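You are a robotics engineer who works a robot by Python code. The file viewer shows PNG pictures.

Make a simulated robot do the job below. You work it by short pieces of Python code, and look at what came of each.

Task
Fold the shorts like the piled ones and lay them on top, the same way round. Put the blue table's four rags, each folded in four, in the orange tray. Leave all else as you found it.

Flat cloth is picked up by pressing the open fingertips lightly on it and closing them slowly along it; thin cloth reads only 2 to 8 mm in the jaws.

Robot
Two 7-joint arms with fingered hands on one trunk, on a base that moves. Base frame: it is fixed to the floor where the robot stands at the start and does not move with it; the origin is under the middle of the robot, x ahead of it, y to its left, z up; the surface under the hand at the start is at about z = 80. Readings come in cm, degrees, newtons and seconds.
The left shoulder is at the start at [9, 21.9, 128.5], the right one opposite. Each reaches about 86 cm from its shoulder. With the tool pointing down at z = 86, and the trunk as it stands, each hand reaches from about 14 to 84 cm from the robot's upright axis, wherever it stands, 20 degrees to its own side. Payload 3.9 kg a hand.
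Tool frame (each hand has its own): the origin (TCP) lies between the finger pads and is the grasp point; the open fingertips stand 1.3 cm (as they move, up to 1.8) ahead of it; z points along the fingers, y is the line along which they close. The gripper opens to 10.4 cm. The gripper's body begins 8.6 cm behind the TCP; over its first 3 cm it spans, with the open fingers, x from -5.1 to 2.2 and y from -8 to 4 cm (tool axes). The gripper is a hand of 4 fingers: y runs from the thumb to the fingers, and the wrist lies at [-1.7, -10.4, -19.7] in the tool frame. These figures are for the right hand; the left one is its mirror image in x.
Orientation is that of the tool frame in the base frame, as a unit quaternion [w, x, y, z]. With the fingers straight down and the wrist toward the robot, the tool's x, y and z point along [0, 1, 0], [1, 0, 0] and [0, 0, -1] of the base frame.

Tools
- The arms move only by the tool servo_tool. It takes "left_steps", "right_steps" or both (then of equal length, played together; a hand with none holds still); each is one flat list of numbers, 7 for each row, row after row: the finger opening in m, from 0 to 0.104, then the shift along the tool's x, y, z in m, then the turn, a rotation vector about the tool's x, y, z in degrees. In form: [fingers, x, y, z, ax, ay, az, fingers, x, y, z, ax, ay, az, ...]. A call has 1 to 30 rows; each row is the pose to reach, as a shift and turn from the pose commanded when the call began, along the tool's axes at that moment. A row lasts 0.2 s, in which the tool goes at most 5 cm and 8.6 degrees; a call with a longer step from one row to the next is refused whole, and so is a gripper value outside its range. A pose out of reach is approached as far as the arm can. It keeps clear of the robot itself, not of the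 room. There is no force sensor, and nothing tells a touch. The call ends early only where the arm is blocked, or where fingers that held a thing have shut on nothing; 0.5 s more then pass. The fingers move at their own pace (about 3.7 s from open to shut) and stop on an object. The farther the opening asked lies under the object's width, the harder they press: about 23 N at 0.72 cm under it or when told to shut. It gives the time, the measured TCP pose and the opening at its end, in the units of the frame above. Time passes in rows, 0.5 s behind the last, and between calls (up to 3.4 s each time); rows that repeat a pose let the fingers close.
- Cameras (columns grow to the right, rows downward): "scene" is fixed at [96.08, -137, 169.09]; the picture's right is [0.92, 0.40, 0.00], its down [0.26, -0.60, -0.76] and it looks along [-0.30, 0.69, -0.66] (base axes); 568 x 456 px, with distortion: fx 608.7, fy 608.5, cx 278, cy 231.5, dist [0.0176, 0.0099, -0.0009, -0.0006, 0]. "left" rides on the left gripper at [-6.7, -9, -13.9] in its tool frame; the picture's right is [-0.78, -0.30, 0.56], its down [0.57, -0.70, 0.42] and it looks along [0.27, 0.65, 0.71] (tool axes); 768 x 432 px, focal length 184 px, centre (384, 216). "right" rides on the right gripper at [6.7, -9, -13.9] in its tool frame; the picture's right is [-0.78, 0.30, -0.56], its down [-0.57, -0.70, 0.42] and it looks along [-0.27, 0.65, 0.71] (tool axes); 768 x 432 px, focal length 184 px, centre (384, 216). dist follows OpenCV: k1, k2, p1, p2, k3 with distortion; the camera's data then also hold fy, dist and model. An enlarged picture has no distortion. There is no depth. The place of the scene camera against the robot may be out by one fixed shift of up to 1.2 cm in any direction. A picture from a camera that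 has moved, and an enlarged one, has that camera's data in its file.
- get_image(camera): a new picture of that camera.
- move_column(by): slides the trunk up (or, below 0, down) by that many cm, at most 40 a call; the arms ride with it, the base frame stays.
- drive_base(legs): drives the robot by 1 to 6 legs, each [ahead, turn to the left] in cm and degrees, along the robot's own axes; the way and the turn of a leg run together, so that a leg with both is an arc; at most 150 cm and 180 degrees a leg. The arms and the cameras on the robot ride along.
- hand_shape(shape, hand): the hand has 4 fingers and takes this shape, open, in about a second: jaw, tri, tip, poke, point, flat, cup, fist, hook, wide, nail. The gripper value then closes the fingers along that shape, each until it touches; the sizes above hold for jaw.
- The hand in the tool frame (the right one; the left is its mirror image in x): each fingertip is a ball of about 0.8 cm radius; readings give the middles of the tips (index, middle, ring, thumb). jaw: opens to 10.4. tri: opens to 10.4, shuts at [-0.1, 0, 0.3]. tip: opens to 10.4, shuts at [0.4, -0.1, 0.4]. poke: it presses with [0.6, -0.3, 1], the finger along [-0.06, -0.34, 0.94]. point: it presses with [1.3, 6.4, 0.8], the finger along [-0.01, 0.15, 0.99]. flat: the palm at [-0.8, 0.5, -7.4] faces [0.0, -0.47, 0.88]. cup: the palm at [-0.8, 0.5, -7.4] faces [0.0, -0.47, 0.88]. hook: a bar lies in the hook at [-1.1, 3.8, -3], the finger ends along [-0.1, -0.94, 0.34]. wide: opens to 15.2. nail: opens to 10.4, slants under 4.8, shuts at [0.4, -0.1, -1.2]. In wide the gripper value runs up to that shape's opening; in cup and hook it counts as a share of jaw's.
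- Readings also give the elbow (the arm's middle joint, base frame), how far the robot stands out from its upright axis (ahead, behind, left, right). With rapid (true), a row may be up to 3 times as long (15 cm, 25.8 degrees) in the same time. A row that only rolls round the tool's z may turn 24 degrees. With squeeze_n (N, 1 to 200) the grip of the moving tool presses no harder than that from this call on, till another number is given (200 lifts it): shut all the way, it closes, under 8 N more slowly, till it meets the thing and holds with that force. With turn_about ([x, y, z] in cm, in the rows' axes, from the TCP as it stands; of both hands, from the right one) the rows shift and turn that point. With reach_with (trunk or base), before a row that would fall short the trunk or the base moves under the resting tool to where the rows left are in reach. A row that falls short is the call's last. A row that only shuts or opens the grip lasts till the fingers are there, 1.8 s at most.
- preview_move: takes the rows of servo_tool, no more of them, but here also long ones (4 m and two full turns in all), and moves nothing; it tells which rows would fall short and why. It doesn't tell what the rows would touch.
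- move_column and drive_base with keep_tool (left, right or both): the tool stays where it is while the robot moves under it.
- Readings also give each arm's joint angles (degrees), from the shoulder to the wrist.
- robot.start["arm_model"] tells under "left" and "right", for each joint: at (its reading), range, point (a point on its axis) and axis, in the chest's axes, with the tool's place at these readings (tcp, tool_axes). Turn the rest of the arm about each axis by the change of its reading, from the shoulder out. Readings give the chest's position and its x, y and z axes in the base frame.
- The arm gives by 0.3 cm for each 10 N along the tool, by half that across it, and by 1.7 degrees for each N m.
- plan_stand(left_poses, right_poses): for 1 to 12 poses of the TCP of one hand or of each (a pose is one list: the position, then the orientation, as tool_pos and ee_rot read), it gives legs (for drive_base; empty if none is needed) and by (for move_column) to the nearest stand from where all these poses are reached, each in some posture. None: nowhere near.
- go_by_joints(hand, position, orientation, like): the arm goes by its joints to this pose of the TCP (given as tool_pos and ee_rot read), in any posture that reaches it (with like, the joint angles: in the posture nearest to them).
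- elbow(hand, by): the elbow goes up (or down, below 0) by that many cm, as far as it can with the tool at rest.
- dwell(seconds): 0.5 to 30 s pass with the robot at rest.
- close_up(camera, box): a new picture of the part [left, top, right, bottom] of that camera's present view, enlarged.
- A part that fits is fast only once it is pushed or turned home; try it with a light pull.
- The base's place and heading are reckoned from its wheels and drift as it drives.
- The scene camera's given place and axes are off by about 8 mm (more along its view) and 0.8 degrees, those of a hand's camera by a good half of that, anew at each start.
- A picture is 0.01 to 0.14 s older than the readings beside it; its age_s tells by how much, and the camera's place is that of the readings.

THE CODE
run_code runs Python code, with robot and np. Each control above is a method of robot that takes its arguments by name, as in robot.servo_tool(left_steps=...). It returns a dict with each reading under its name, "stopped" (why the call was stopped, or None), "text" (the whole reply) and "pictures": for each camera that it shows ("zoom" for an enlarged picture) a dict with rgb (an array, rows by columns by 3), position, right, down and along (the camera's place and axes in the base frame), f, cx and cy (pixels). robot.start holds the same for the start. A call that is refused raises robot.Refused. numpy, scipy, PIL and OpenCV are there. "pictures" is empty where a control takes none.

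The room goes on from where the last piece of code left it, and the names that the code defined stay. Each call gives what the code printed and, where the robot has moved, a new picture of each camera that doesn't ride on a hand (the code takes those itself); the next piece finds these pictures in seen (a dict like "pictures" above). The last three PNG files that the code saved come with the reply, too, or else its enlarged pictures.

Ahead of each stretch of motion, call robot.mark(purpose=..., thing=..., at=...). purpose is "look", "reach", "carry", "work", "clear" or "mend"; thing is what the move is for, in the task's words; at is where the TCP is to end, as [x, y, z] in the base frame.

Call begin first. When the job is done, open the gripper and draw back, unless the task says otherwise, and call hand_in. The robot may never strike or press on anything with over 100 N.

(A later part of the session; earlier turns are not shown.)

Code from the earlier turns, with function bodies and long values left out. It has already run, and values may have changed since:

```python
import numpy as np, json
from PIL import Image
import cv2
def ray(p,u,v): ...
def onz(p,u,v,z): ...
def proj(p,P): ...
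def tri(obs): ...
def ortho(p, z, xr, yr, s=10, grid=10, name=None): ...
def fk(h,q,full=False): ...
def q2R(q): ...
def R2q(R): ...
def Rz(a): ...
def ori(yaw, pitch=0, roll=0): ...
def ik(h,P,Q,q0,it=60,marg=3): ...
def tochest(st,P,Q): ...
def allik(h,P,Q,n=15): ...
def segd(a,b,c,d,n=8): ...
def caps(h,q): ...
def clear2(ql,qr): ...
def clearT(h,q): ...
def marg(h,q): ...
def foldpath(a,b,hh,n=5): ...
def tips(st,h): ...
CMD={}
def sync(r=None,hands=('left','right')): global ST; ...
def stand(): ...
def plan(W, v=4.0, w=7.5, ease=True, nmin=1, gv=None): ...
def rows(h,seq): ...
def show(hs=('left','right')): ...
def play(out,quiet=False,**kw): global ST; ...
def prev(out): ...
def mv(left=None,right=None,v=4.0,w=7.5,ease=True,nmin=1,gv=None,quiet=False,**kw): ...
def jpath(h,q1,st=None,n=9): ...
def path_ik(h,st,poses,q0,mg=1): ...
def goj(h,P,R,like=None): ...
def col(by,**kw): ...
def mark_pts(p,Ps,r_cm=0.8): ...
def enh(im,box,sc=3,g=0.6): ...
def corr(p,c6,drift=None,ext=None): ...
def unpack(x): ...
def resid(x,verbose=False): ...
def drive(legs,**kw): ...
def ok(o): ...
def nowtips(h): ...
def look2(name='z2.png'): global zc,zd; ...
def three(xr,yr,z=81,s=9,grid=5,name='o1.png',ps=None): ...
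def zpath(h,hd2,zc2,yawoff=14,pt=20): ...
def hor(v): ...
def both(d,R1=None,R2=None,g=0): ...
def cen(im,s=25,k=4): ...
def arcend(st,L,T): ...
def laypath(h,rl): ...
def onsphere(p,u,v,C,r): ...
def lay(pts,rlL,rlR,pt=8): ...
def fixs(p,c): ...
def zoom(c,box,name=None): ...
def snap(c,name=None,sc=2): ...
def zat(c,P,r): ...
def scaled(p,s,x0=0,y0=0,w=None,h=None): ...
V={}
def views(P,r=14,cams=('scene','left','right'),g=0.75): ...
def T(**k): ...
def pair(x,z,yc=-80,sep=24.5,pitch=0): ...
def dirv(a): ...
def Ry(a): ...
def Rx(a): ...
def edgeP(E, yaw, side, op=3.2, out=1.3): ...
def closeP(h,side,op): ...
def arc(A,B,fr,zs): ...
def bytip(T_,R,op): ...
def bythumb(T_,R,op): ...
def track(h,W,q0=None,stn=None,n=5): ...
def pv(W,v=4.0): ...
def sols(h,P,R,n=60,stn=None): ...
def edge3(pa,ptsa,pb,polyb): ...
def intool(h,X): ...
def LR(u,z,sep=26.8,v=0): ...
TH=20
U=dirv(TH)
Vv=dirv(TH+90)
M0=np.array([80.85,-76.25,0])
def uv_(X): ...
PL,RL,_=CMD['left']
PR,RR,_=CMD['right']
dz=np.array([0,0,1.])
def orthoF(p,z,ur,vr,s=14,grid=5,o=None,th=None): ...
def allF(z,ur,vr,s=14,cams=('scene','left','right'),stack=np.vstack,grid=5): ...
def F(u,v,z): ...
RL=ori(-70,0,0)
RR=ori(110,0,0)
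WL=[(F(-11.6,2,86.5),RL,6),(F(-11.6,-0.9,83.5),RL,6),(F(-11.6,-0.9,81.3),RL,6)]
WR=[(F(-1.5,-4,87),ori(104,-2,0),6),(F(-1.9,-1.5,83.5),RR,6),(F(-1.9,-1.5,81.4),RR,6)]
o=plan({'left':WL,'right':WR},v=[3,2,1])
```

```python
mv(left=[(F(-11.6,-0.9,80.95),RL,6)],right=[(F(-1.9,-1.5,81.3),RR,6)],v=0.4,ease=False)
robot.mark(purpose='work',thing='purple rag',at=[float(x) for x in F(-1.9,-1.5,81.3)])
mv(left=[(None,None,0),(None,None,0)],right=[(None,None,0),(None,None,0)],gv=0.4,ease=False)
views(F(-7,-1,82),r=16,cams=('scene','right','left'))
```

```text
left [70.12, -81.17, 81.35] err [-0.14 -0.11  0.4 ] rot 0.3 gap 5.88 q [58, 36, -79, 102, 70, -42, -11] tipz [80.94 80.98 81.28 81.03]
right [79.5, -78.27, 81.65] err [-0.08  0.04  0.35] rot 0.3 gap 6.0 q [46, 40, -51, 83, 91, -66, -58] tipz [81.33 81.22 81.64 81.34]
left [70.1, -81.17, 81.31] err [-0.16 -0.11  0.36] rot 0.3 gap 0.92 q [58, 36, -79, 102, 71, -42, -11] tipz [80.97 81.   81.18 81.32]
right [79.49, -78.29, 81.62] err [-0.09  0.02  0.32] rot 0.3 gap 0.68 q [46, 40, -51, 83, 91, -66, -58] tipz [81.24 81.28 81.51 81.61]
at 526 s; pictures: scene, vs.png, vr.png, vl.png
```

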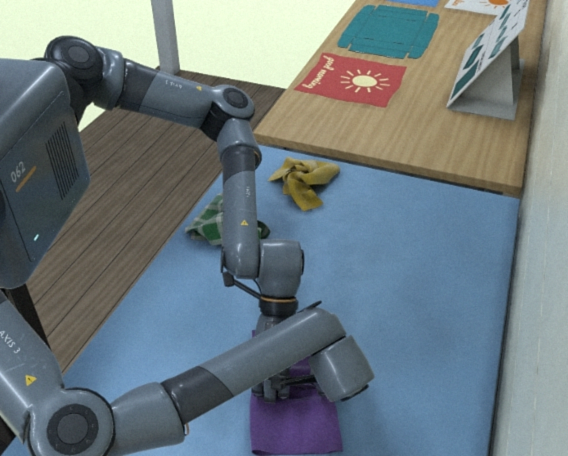

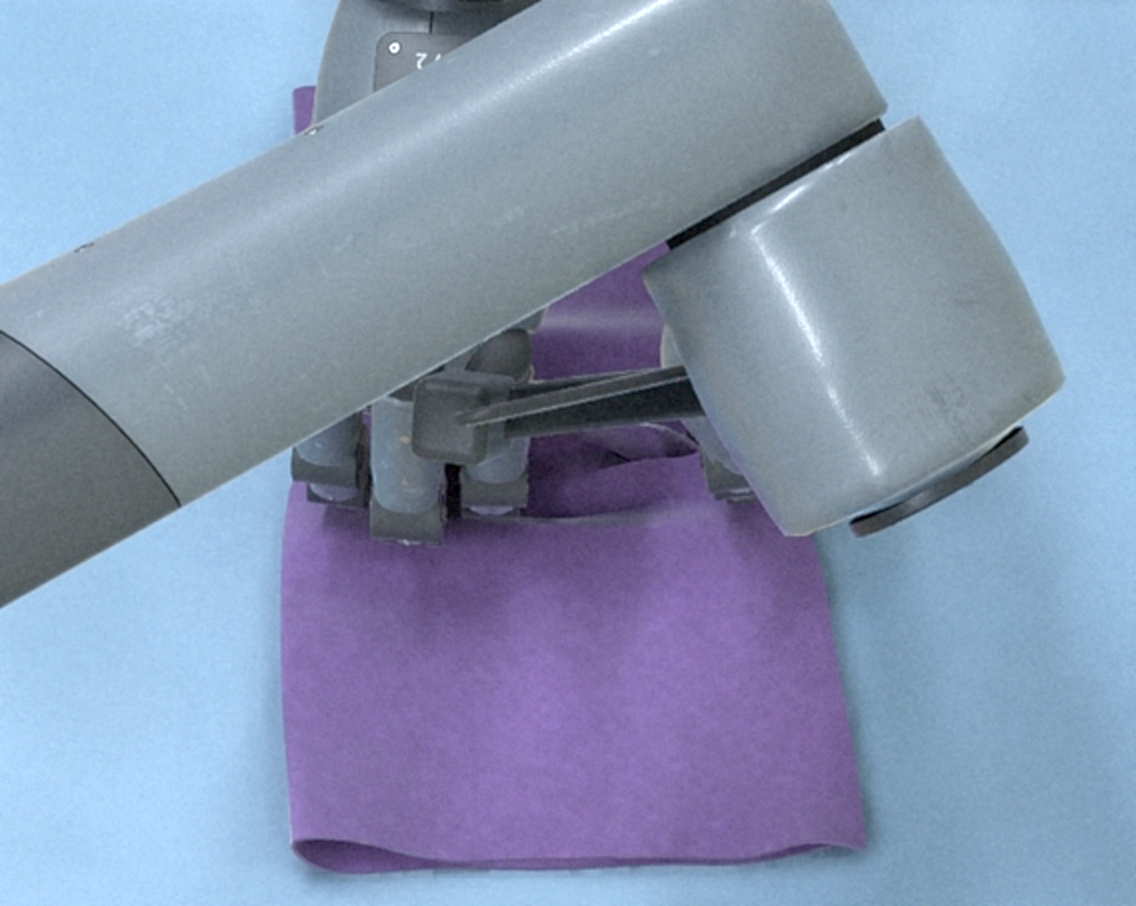

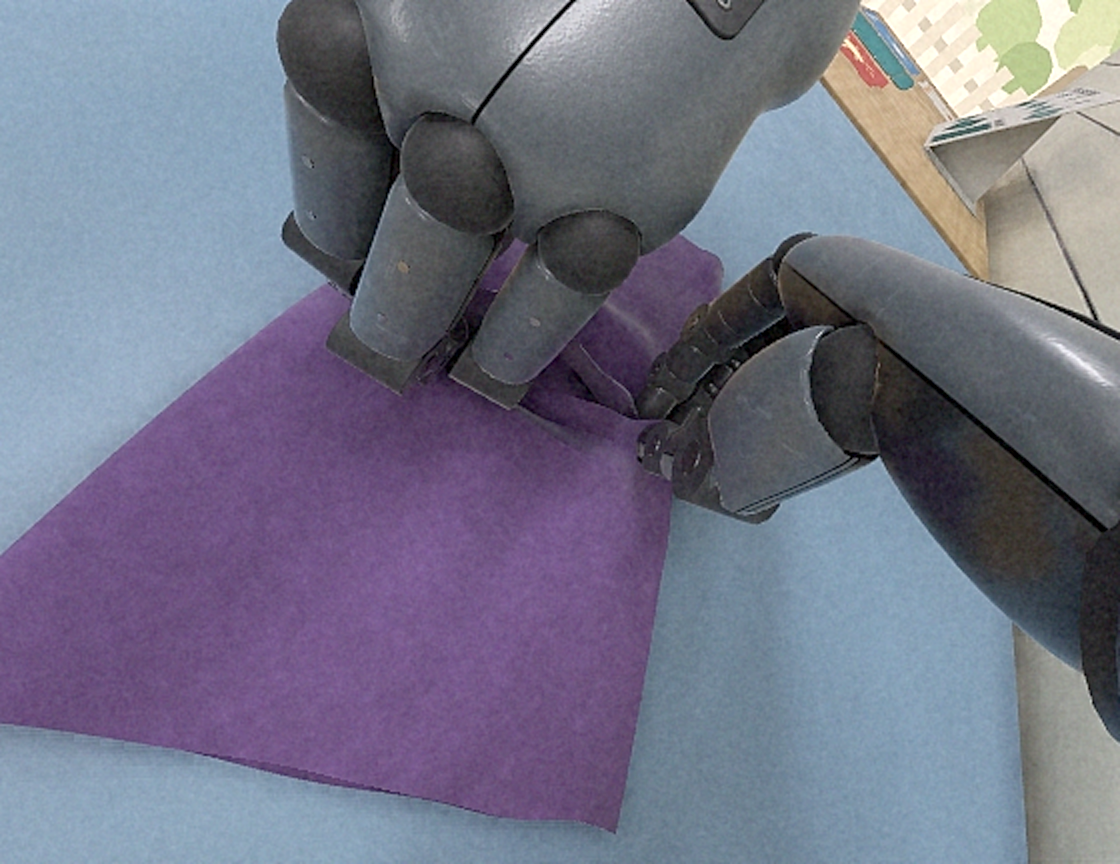

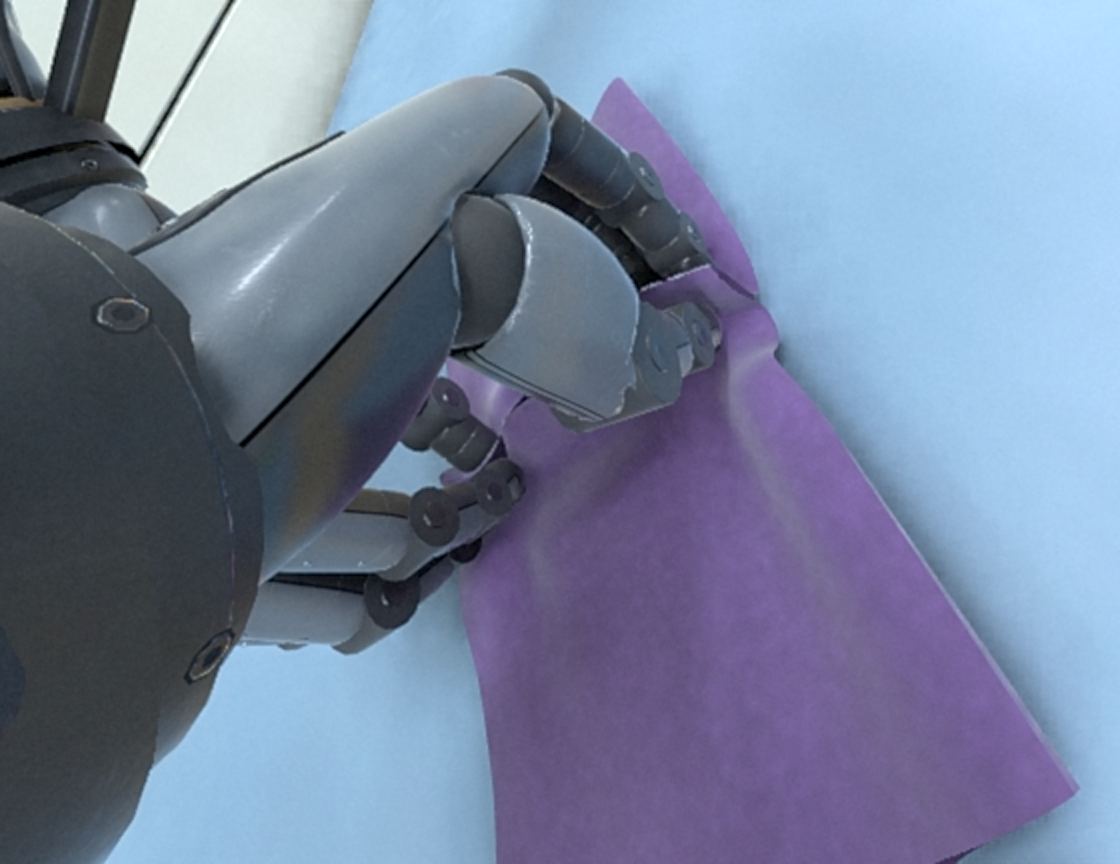

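```python
allF(80.7,(-17,4),(-20,20),s=18)
def two(v,z,du=0,ul=-11.6,ur=-1.9): return (F(ul+du,v+0.3,z-0.15),RL,0),(F(ur+du,v-0.3,z+0.15),RR,0)
WW=[two(-1.2,85),two(-3,93),two(-6,99)]
mv(left=[w[0] for w in WW],right=[w[1] for w in WW],v=[1.2,2,2])
robot.dwell(seconds=0.6)
views(F(-7,-6,90),r=14,cams=('right','left'))
```

```text
left [71.76, -85.65, 98.89] err [-0.14 -0.08  0.04] rot 0.2 gap 0.6 q [73, 36, -68, 108, 82, -56, -2] tipz [98.48 98.64 98.97 98.84]
right [81.23, -82.83, 99.16] err [ 0.01 -0.01  0.01] rot 0.1 gap 0.24 q [54, 53, -40, 95, 103, -80, -50] tipz [98.8  98.75 99.11 99.07]
at 531 s; pictures: scene, o1.png, vr.png, vl.png
```

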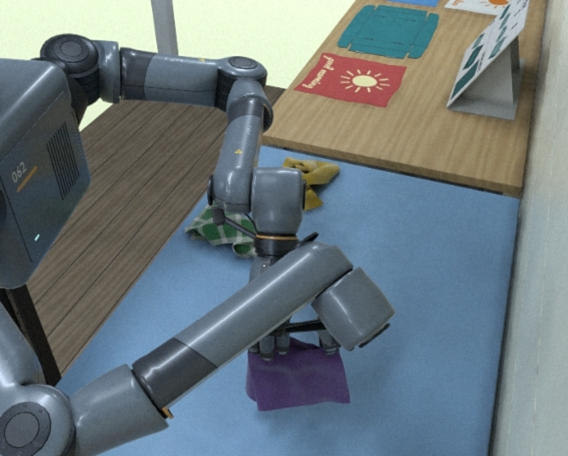

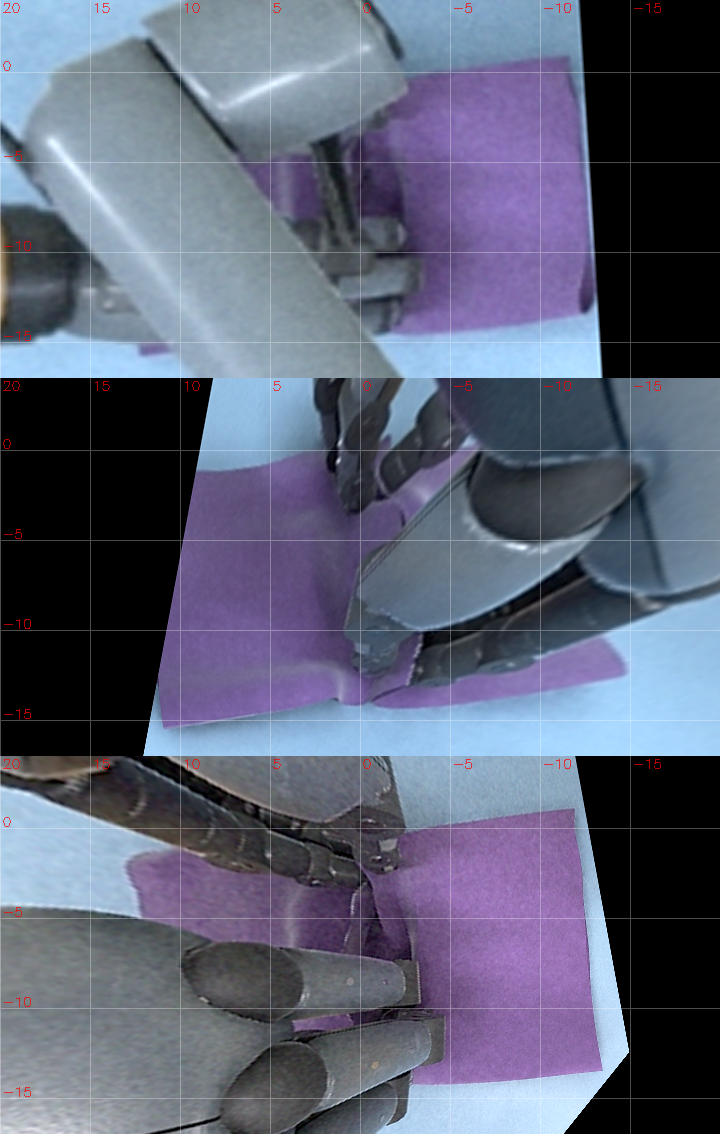

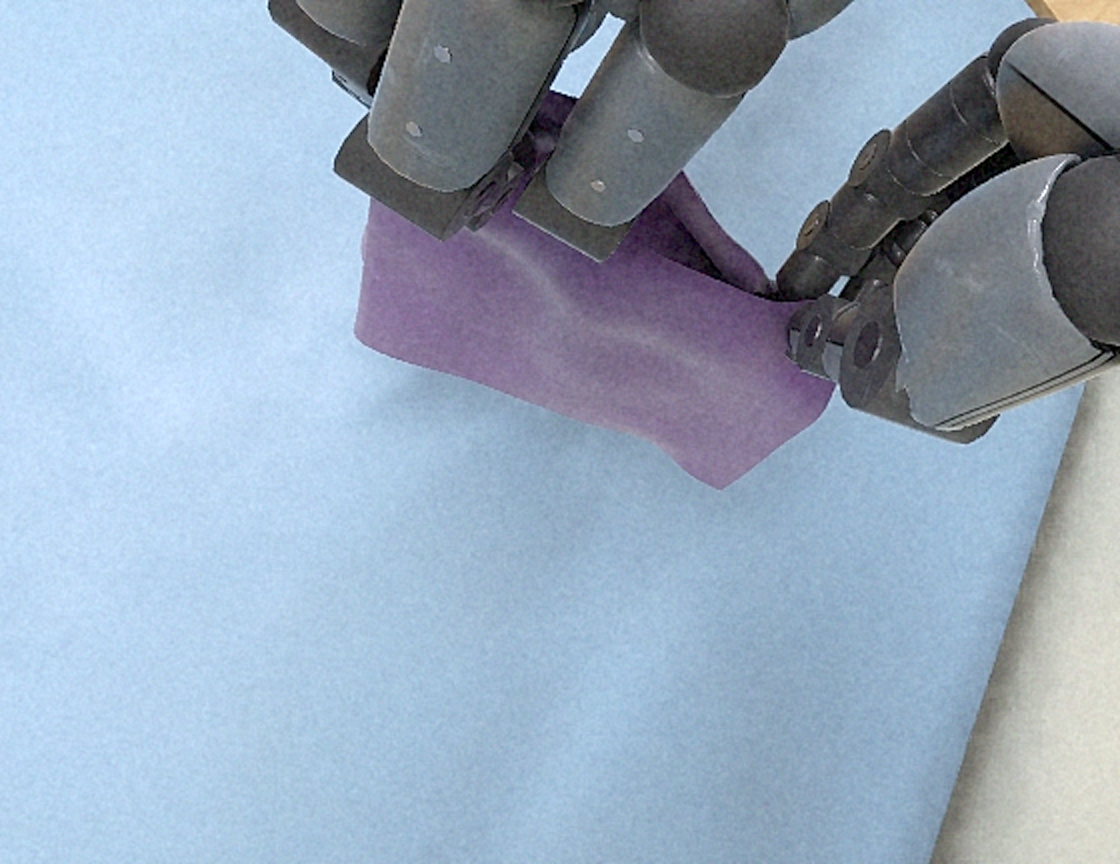

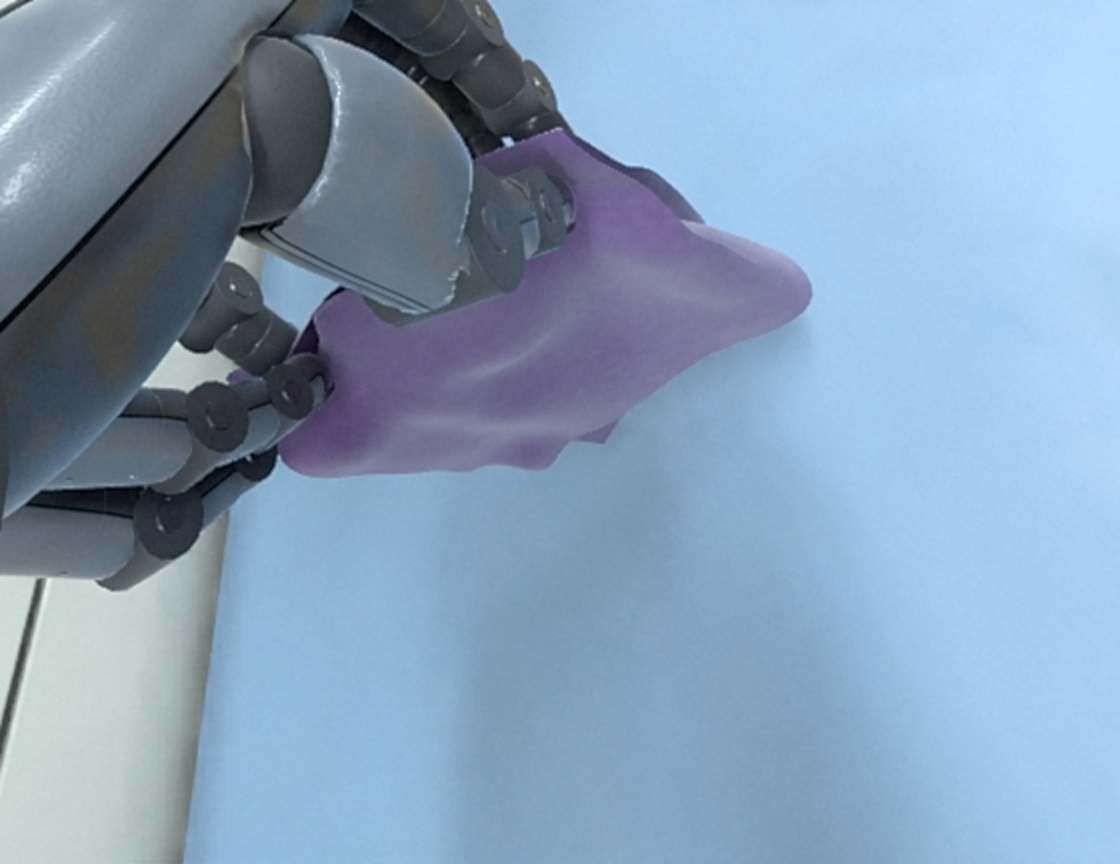

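```python
views(F(-7,-6,90),r=12,cams=('scene',))
```

```text
at 531 s; pictures: vs.png
```

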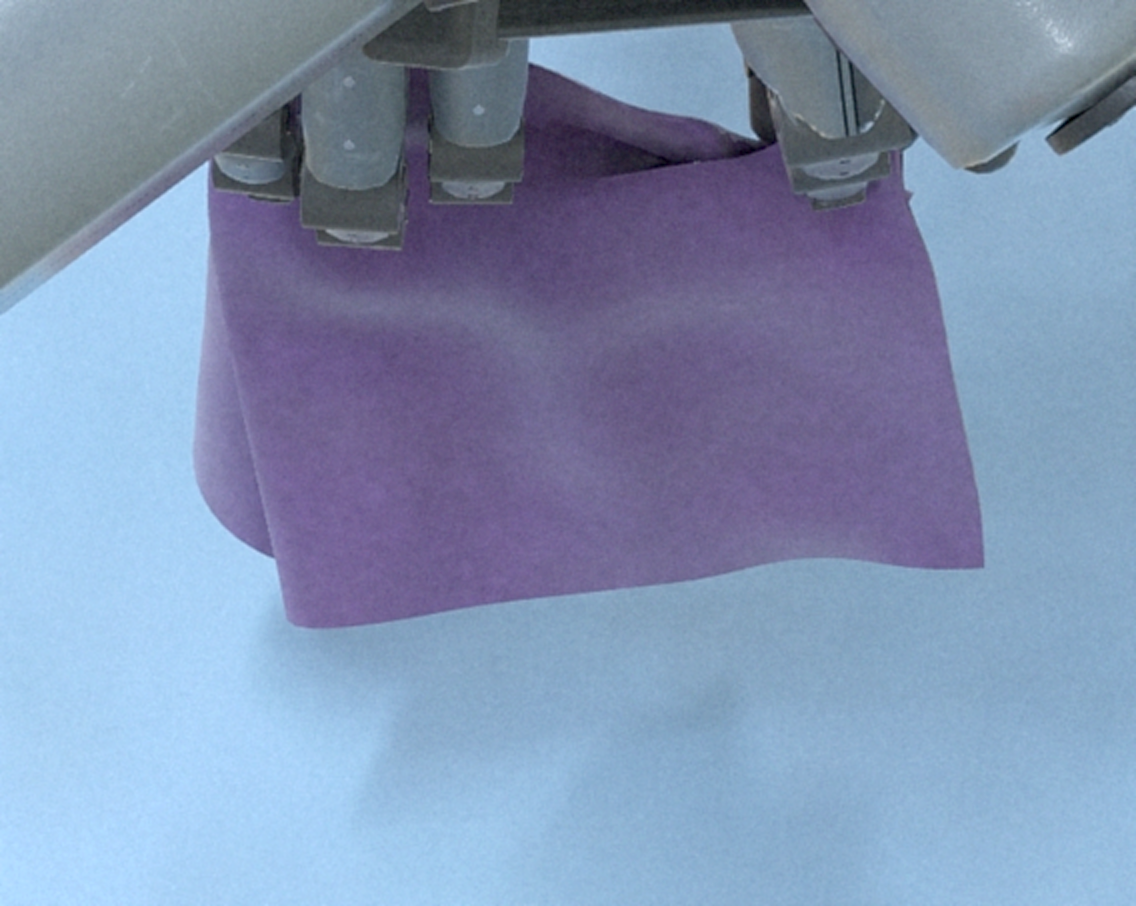

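```python
WW=[two(-4.5,95.2),two(1.5,92),two(7.5,87.3),two(12.5,83.3)]
o=plan({'left':[w[0] for w in WW],'right':[w[1] for w in WW]},v=[1.8,2,2,1.6])
if ok(o):
    play(o)
    views(F(-7,6,82),r=13,cams=('scene','right','left'))
```

```text
left [65.49, -68.2, 83.16] err [-0.08 -0.01  0.01] rot 0.1 gap 0.6 q [51, 60, -72, 117, 82, -43, -26] tipz [82.75 82.91 83.26 83.11]
right [74.88, -65.42, 83.49] err [-0.01  0.02  0.04] rot 0.3 gap 0.24 q [54, 27, -58, 80, 85, -62, -44] tipz [83.14 83.08 83.43 83.4 ]
at 534 s; pictures: scene, vs.png, vr.png, vl.png
```

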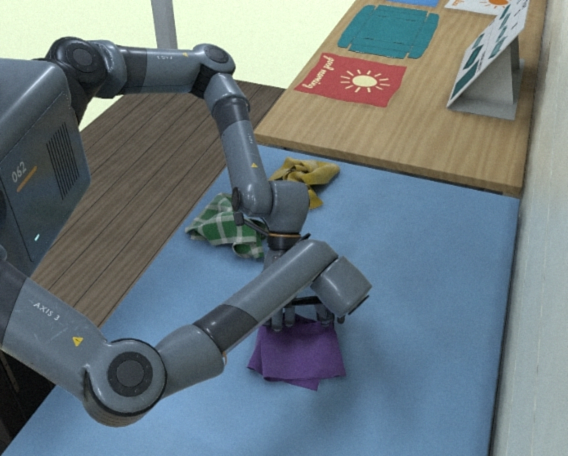

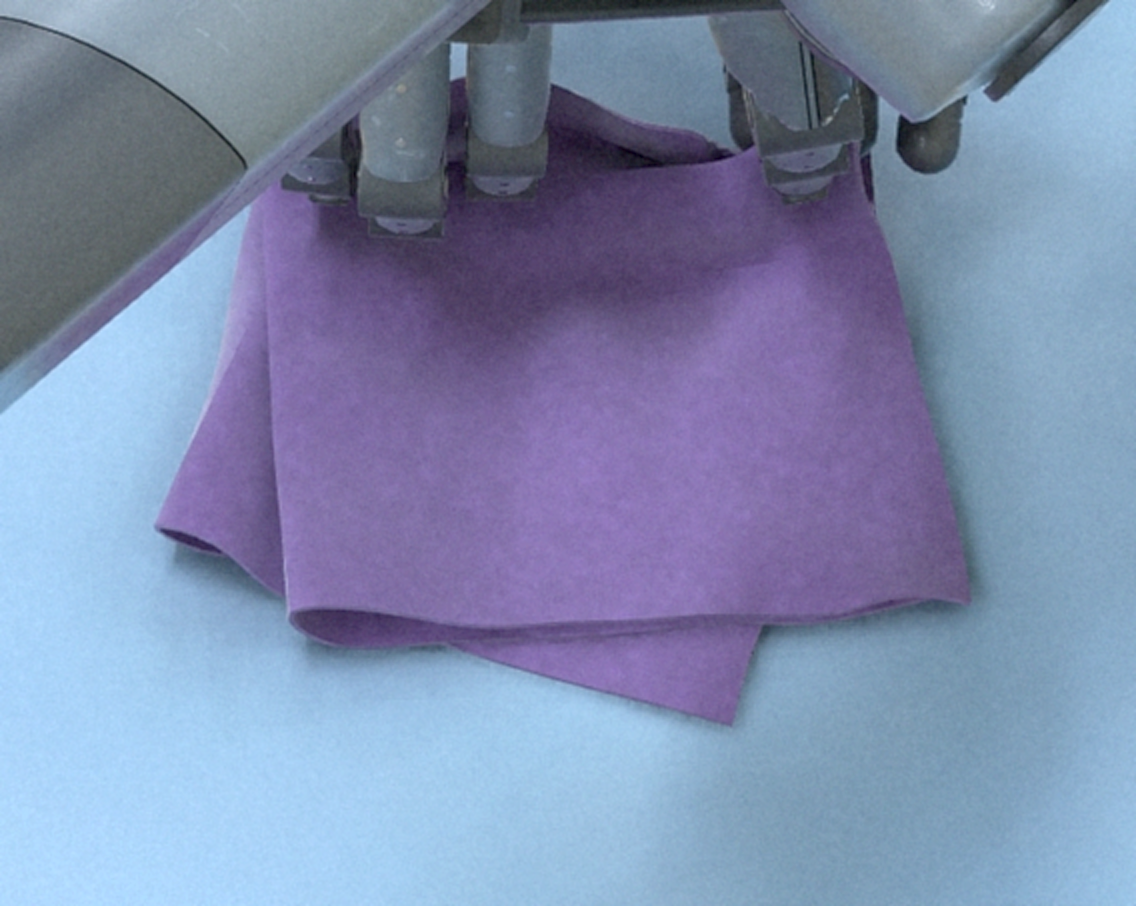

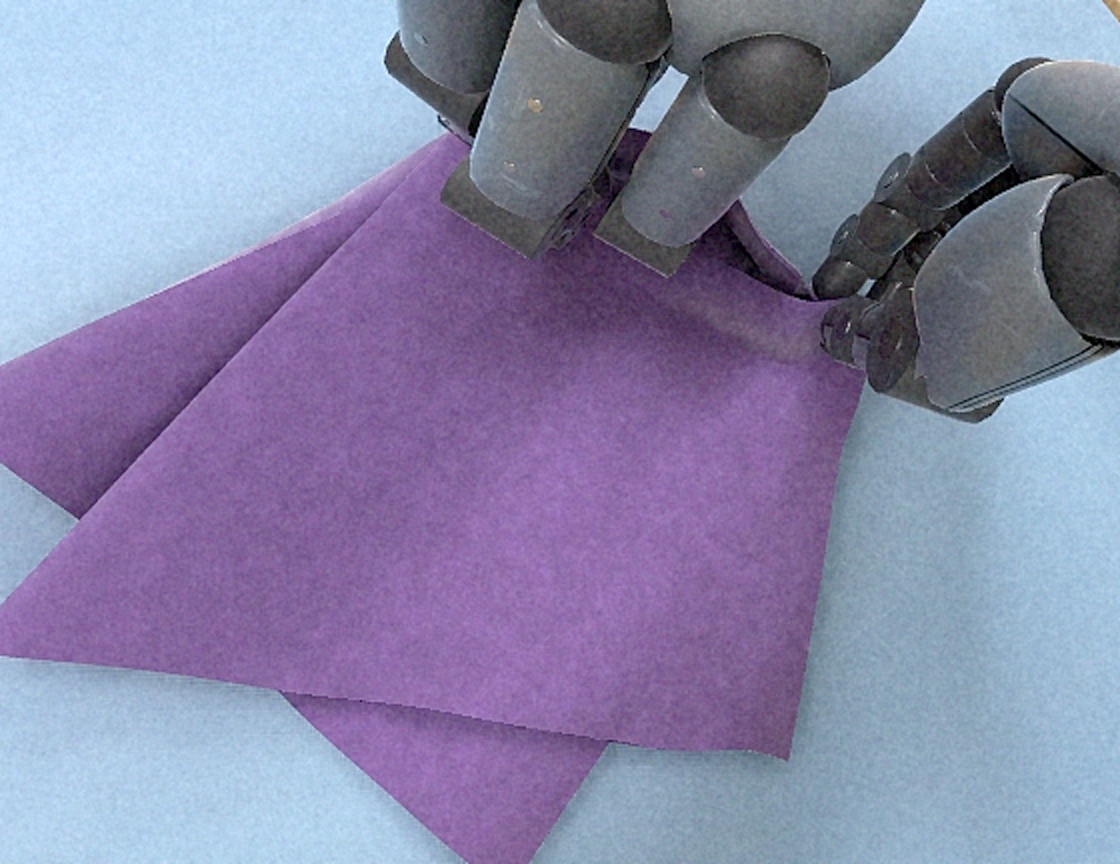

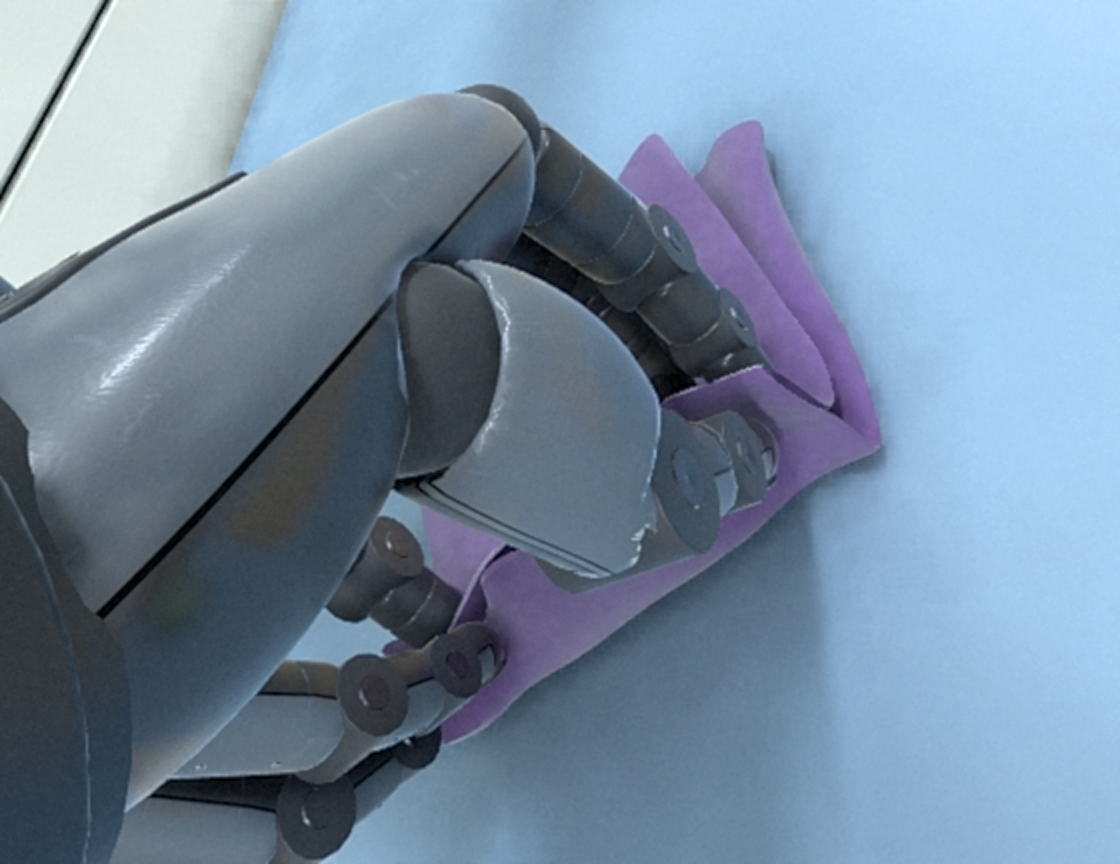

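```python
robot.mark(purpose='mend',thing='purple rag',at=[float(x) for x in F(-1.5,2,88)])
def g2(w,g): return [(a[0],a[1],g) for a in w]
WW=[g2(two(12.8,83.0),2.2),g2(two(16.3,83.2),2.8),g2(two(16.5,88.5),3.2),g2(two(5,89.5,ul=-12.3,ur=-1.2),3.4)]
mv(left=[w[0] for w in WW],right=[w[1] for w in WW],v=[0.3,1.0,2.2,3],gv=0.45,ease=False)
views(F(-7,6,82),r=13,cams=('scene','right'))
allF(81.0,(-20,5),(-7,20),s=18,stack=np.hstack)
```

```text
left [67.43, -75.71, 89.4] err [-0.05 -0.23  0.05] rot 0.1 gap 3.32 q [59, 52, -72, 118, 78, -48, -12] tipz [89.04 89.04 89.34 89.03]
right [78.11, -72.45, 89.66] err [-0.   -0.21  0.01] rot 0.3 gap 3.32 q [54, 38, -51, 88, 91, -69, -46] tipz [89.24 89.26 89.55 89.37]
at 539 s; pictures: scene, vs.png, vr.png, o1.png
```

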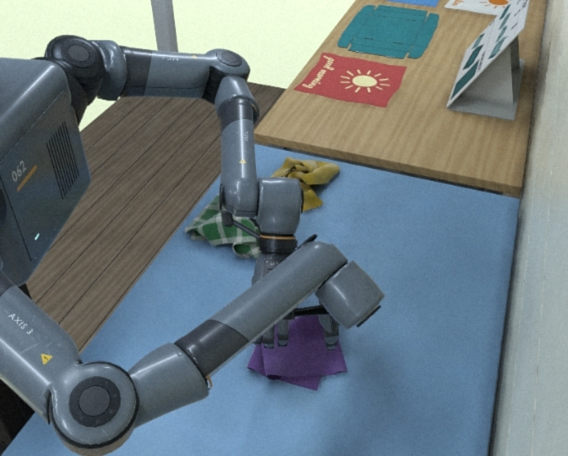

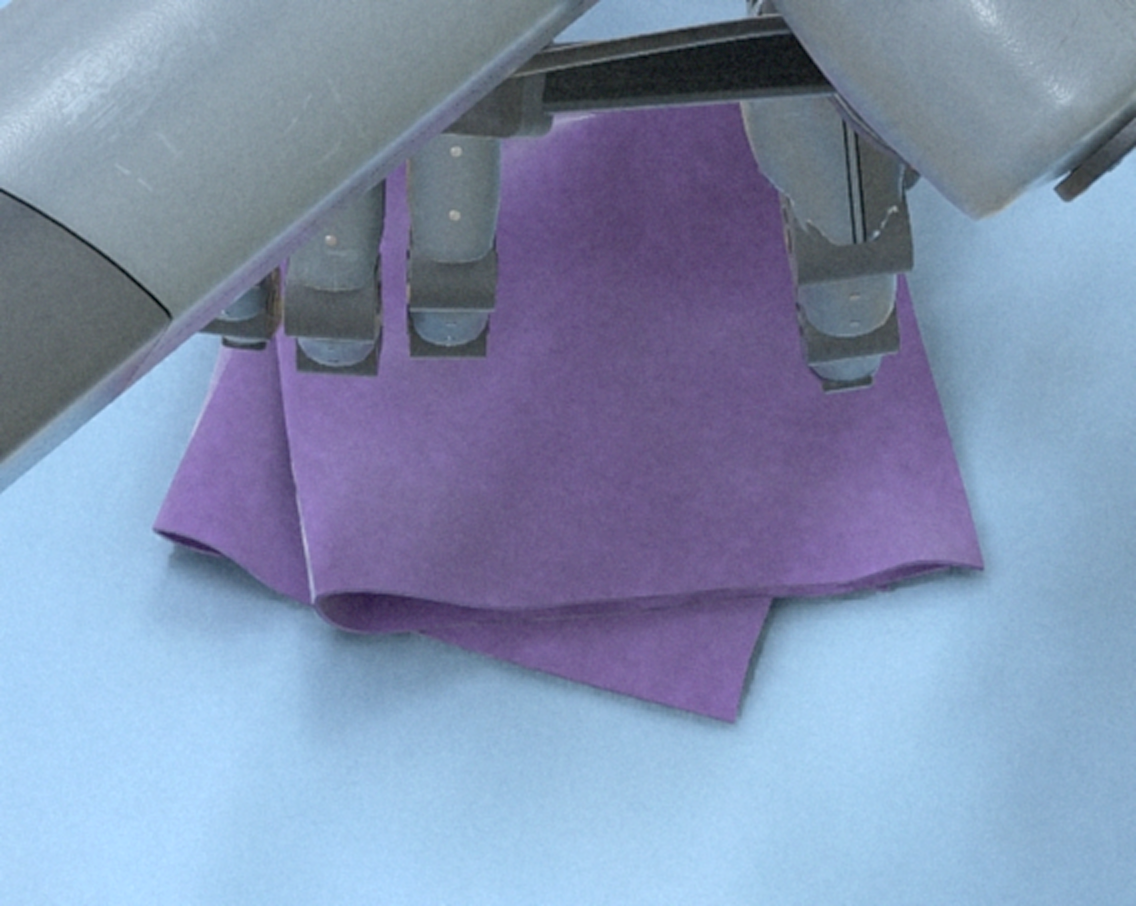

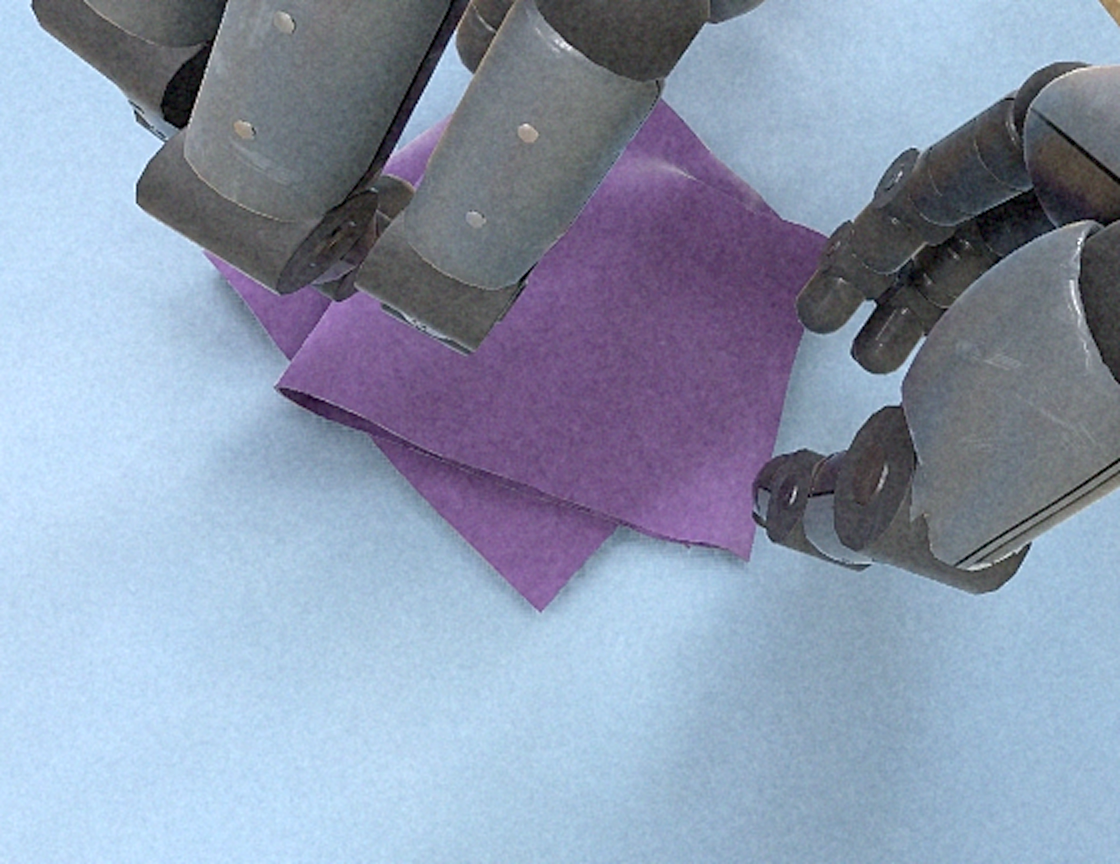

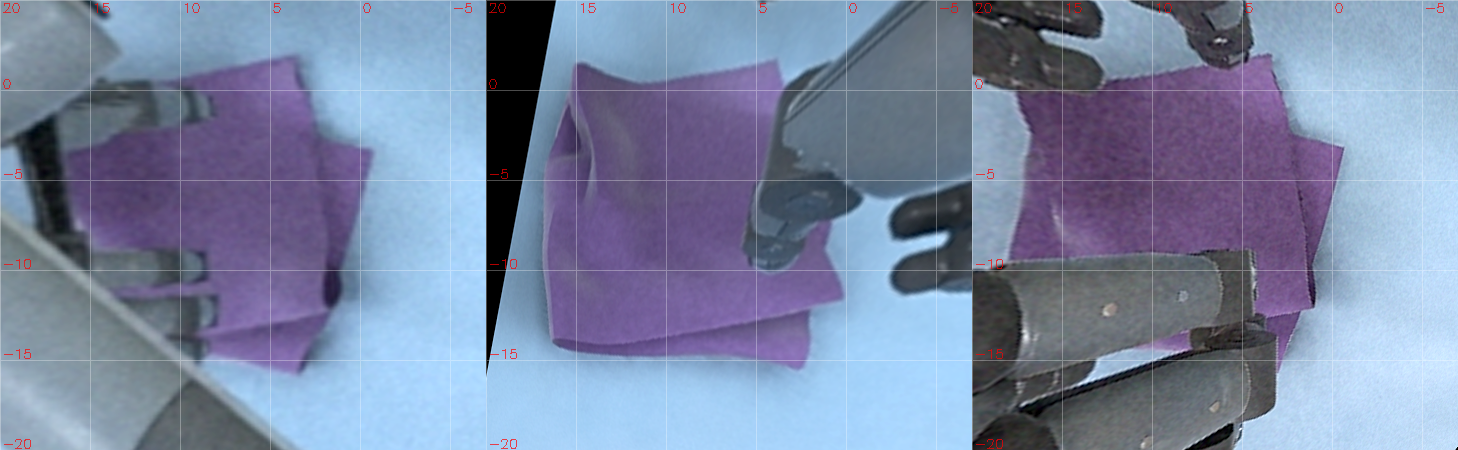

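```python
for nm,s_,r_ in [('topOpen',(983,569),(750,561)),('topB',(313,603),(275,386)),('botOpen',(737,722),(541,612)),('botB',(153,530),(203,252))]:
    print(nm,uv_(T(s=s_,r=r_)))
views(F(-7,11,82),r=9,cams=('left',)); 
za=zat('scene',F(-1,3,81),5); zb=zat('right',F(-1,3,81),5)
for z,n in ((za,'z1.png'),(zb,'z2.png')):
    a=z['rgb'].astype(float); a=(a/np.percentile(a,99.7)).clip(0,1)**0.7*255; Image.fromarray(a.astype(np.uint8)).save(n)
```

```text
[ 81.7 -72.4  81.2] [0.05 0.05]
topOpen [ 2.1  3.3 81.2]
[ 69.3 -79.6  82. ] [0.14 0.14]
topB [-12.    0.8  82. ]
[ 78.1 -77.9  80.8] [0.04 0.04]
botOpen [-3.1 -0.6 80.8]
[ 65.1 -78.8  81.3] [0.14 0.14]
botB [-15.6   3.   81.3]
at 539 s; pictures: vl.png, z1.png, z2.png
```

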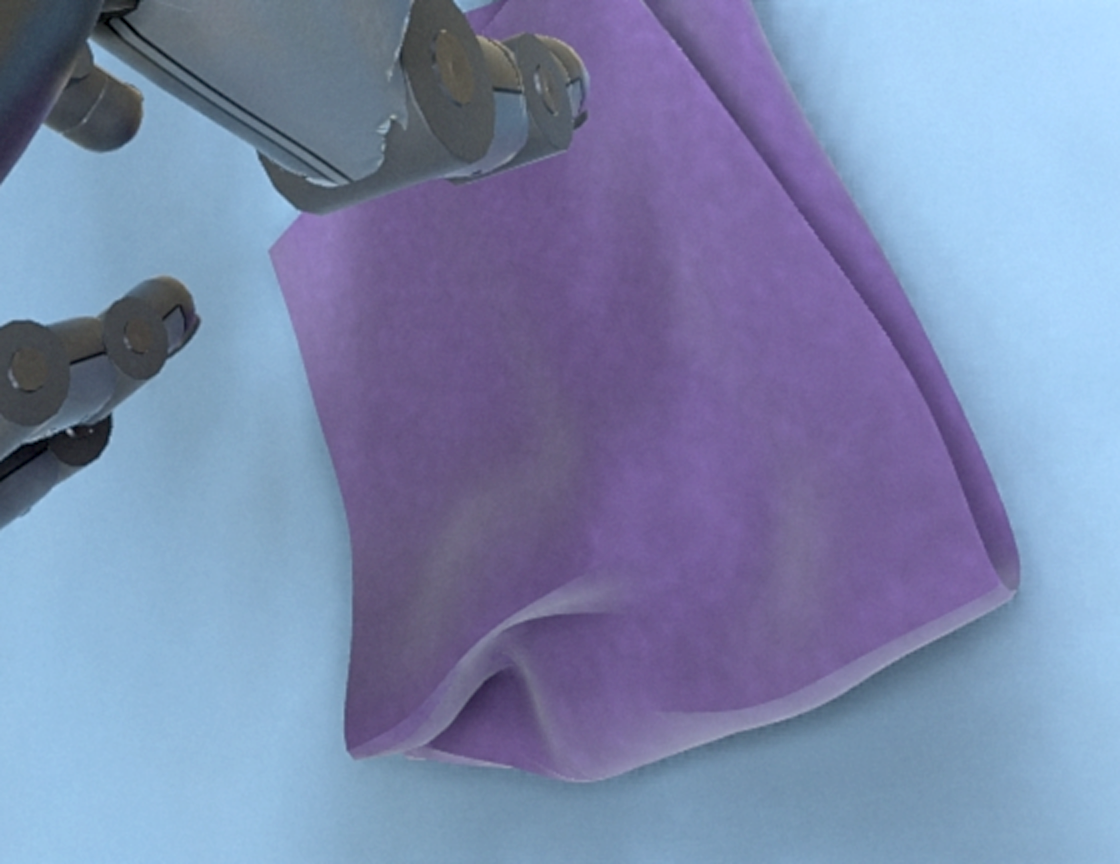

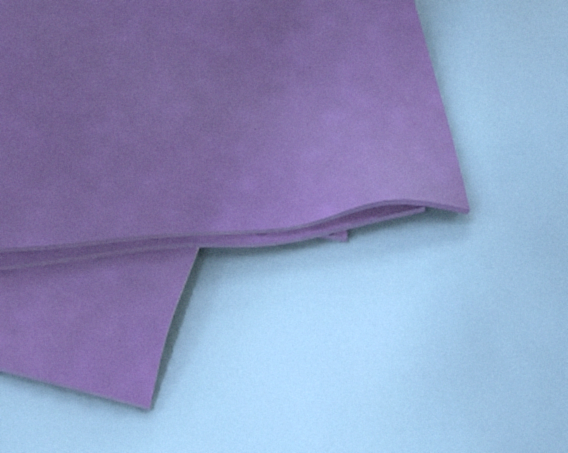

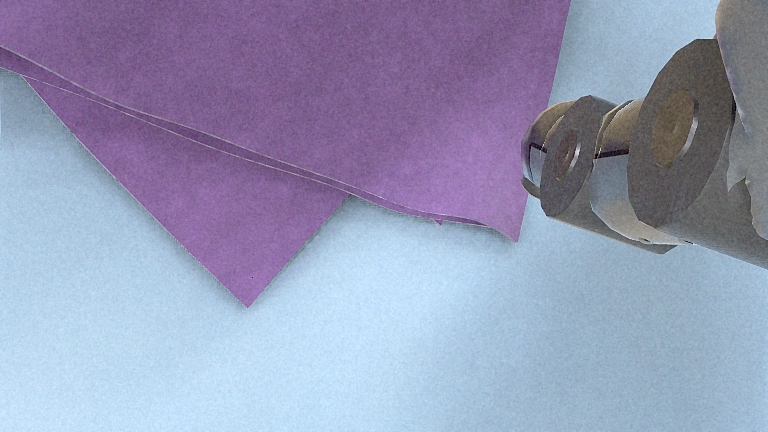

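```python
for nm,a,b in [('upper',(469,212),(518,241)),('lower',(425,208),(487,226)),('inner',(346,238),(441,223)),('outer',(152,408),(248,307)),('cross',(198,248),(352,197))]:
    X,e=tri([(za,*a),(zb,*b)]); print(nm,((X-M0)@np.c_[U,Vv,[0,0,1]]).round(2),np.round(e,2))
za=zat('scene',F(0,3.3,81),2.6); zb=zat('right',F(0,3.3,81),2.6)
zc=zat('scene',F(-11,1.5,81.5),4)
for z,n in ((za,'z1.png'),(zb,'z2.png'),(zc,'z3.png')):
    a=z['rgb'].astype(float); a=(a/np.percentile(a,99.7)).clip(0,1)**0.7*255; Image.fromarray(a.astype(np.uint8)).save(n)
```

```text
upper [ 2.09  3.32 81.11] [0.03 0.03]
lower [ 1.3   3.37 80.97] [0.07 0.07]
inner [5.000e-02 2.800e+00 8.093e+01] [0.04 0.04]
outer [-3.11 -0.65 80.79] [0.05 0.05]
cross [-2.39  2.14 81.37] [0.08 0.08]
at 539 s; pictures: z1.png, z2.png, z3.png
```

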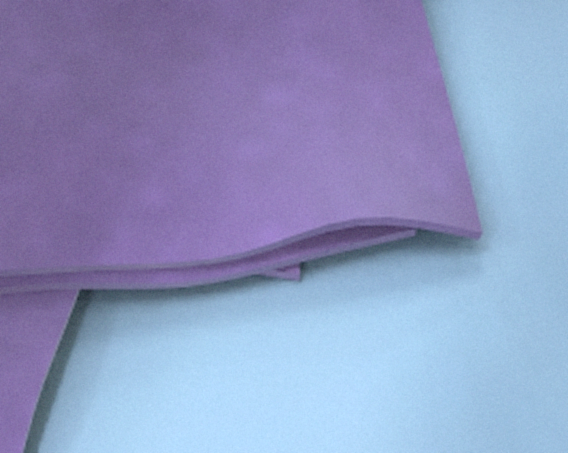

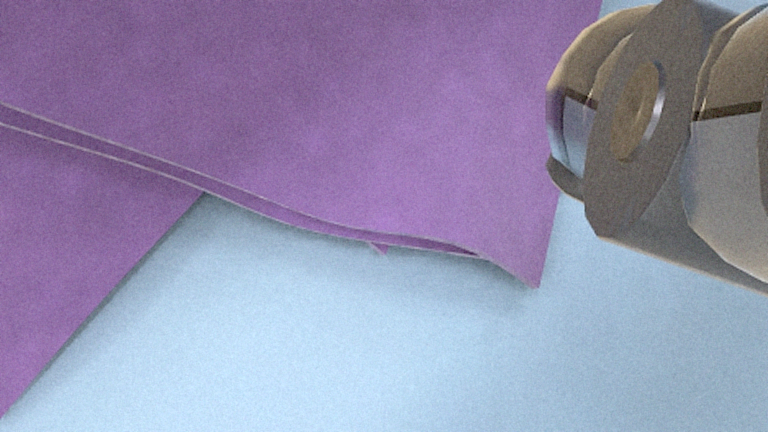

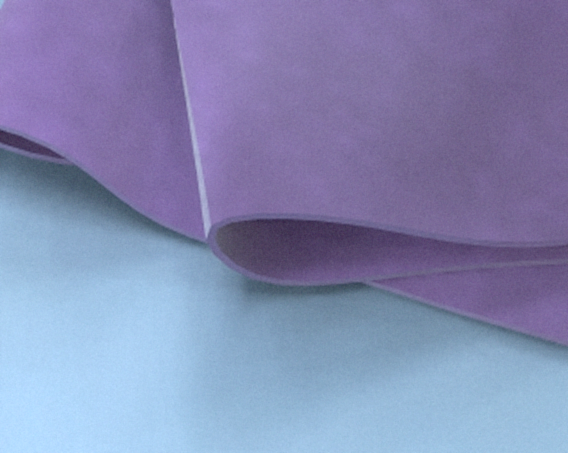

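```python
RLp=ori(28,7,0)
Pp,_,_=bythumb(F(-13.4,1.9,81.05),RLp,3.0); print(Pp,uv_(Pp))
WL=[(Pp+np.array([0,0,5]),RLp,3.0),(Pp,RLp,3.0)]
WR=[((84,-88,94),ori(75,0,25),5),((85,-92,94),ori(60,0,45),6)]
o=plan({'left':WL,'right':WR},v=[3,1.6])
if ok(o):
    robot.mark(purpose='mend',thing='purple rag',at=[float(x) for x in Pp])
    play(o)
    views(Pp,r=6)
```

```text
[ 69.59164168 -77.99308215  81.62806334] [-11.2   2.2  81.6]
left [69.53, -78.09, 81.7] err [-0.06 -0.1   0.07] rot 0.3 gap 3.0 q [37, 19, -77, 102, -4, -95, 96] tipz [81.6  81.58 81.93 81.02]
right [84.97, -91.99, 94.02] err [-0.03  0.01  0.02] rot 0.2 gap 5.88 q [44, 54, -32, 69, 119, -80, -20] tipz [94.47 92.89 91.62 93.8 ]
at 544 s; pictures: scene, vs.png, vl.png, vr.png
```

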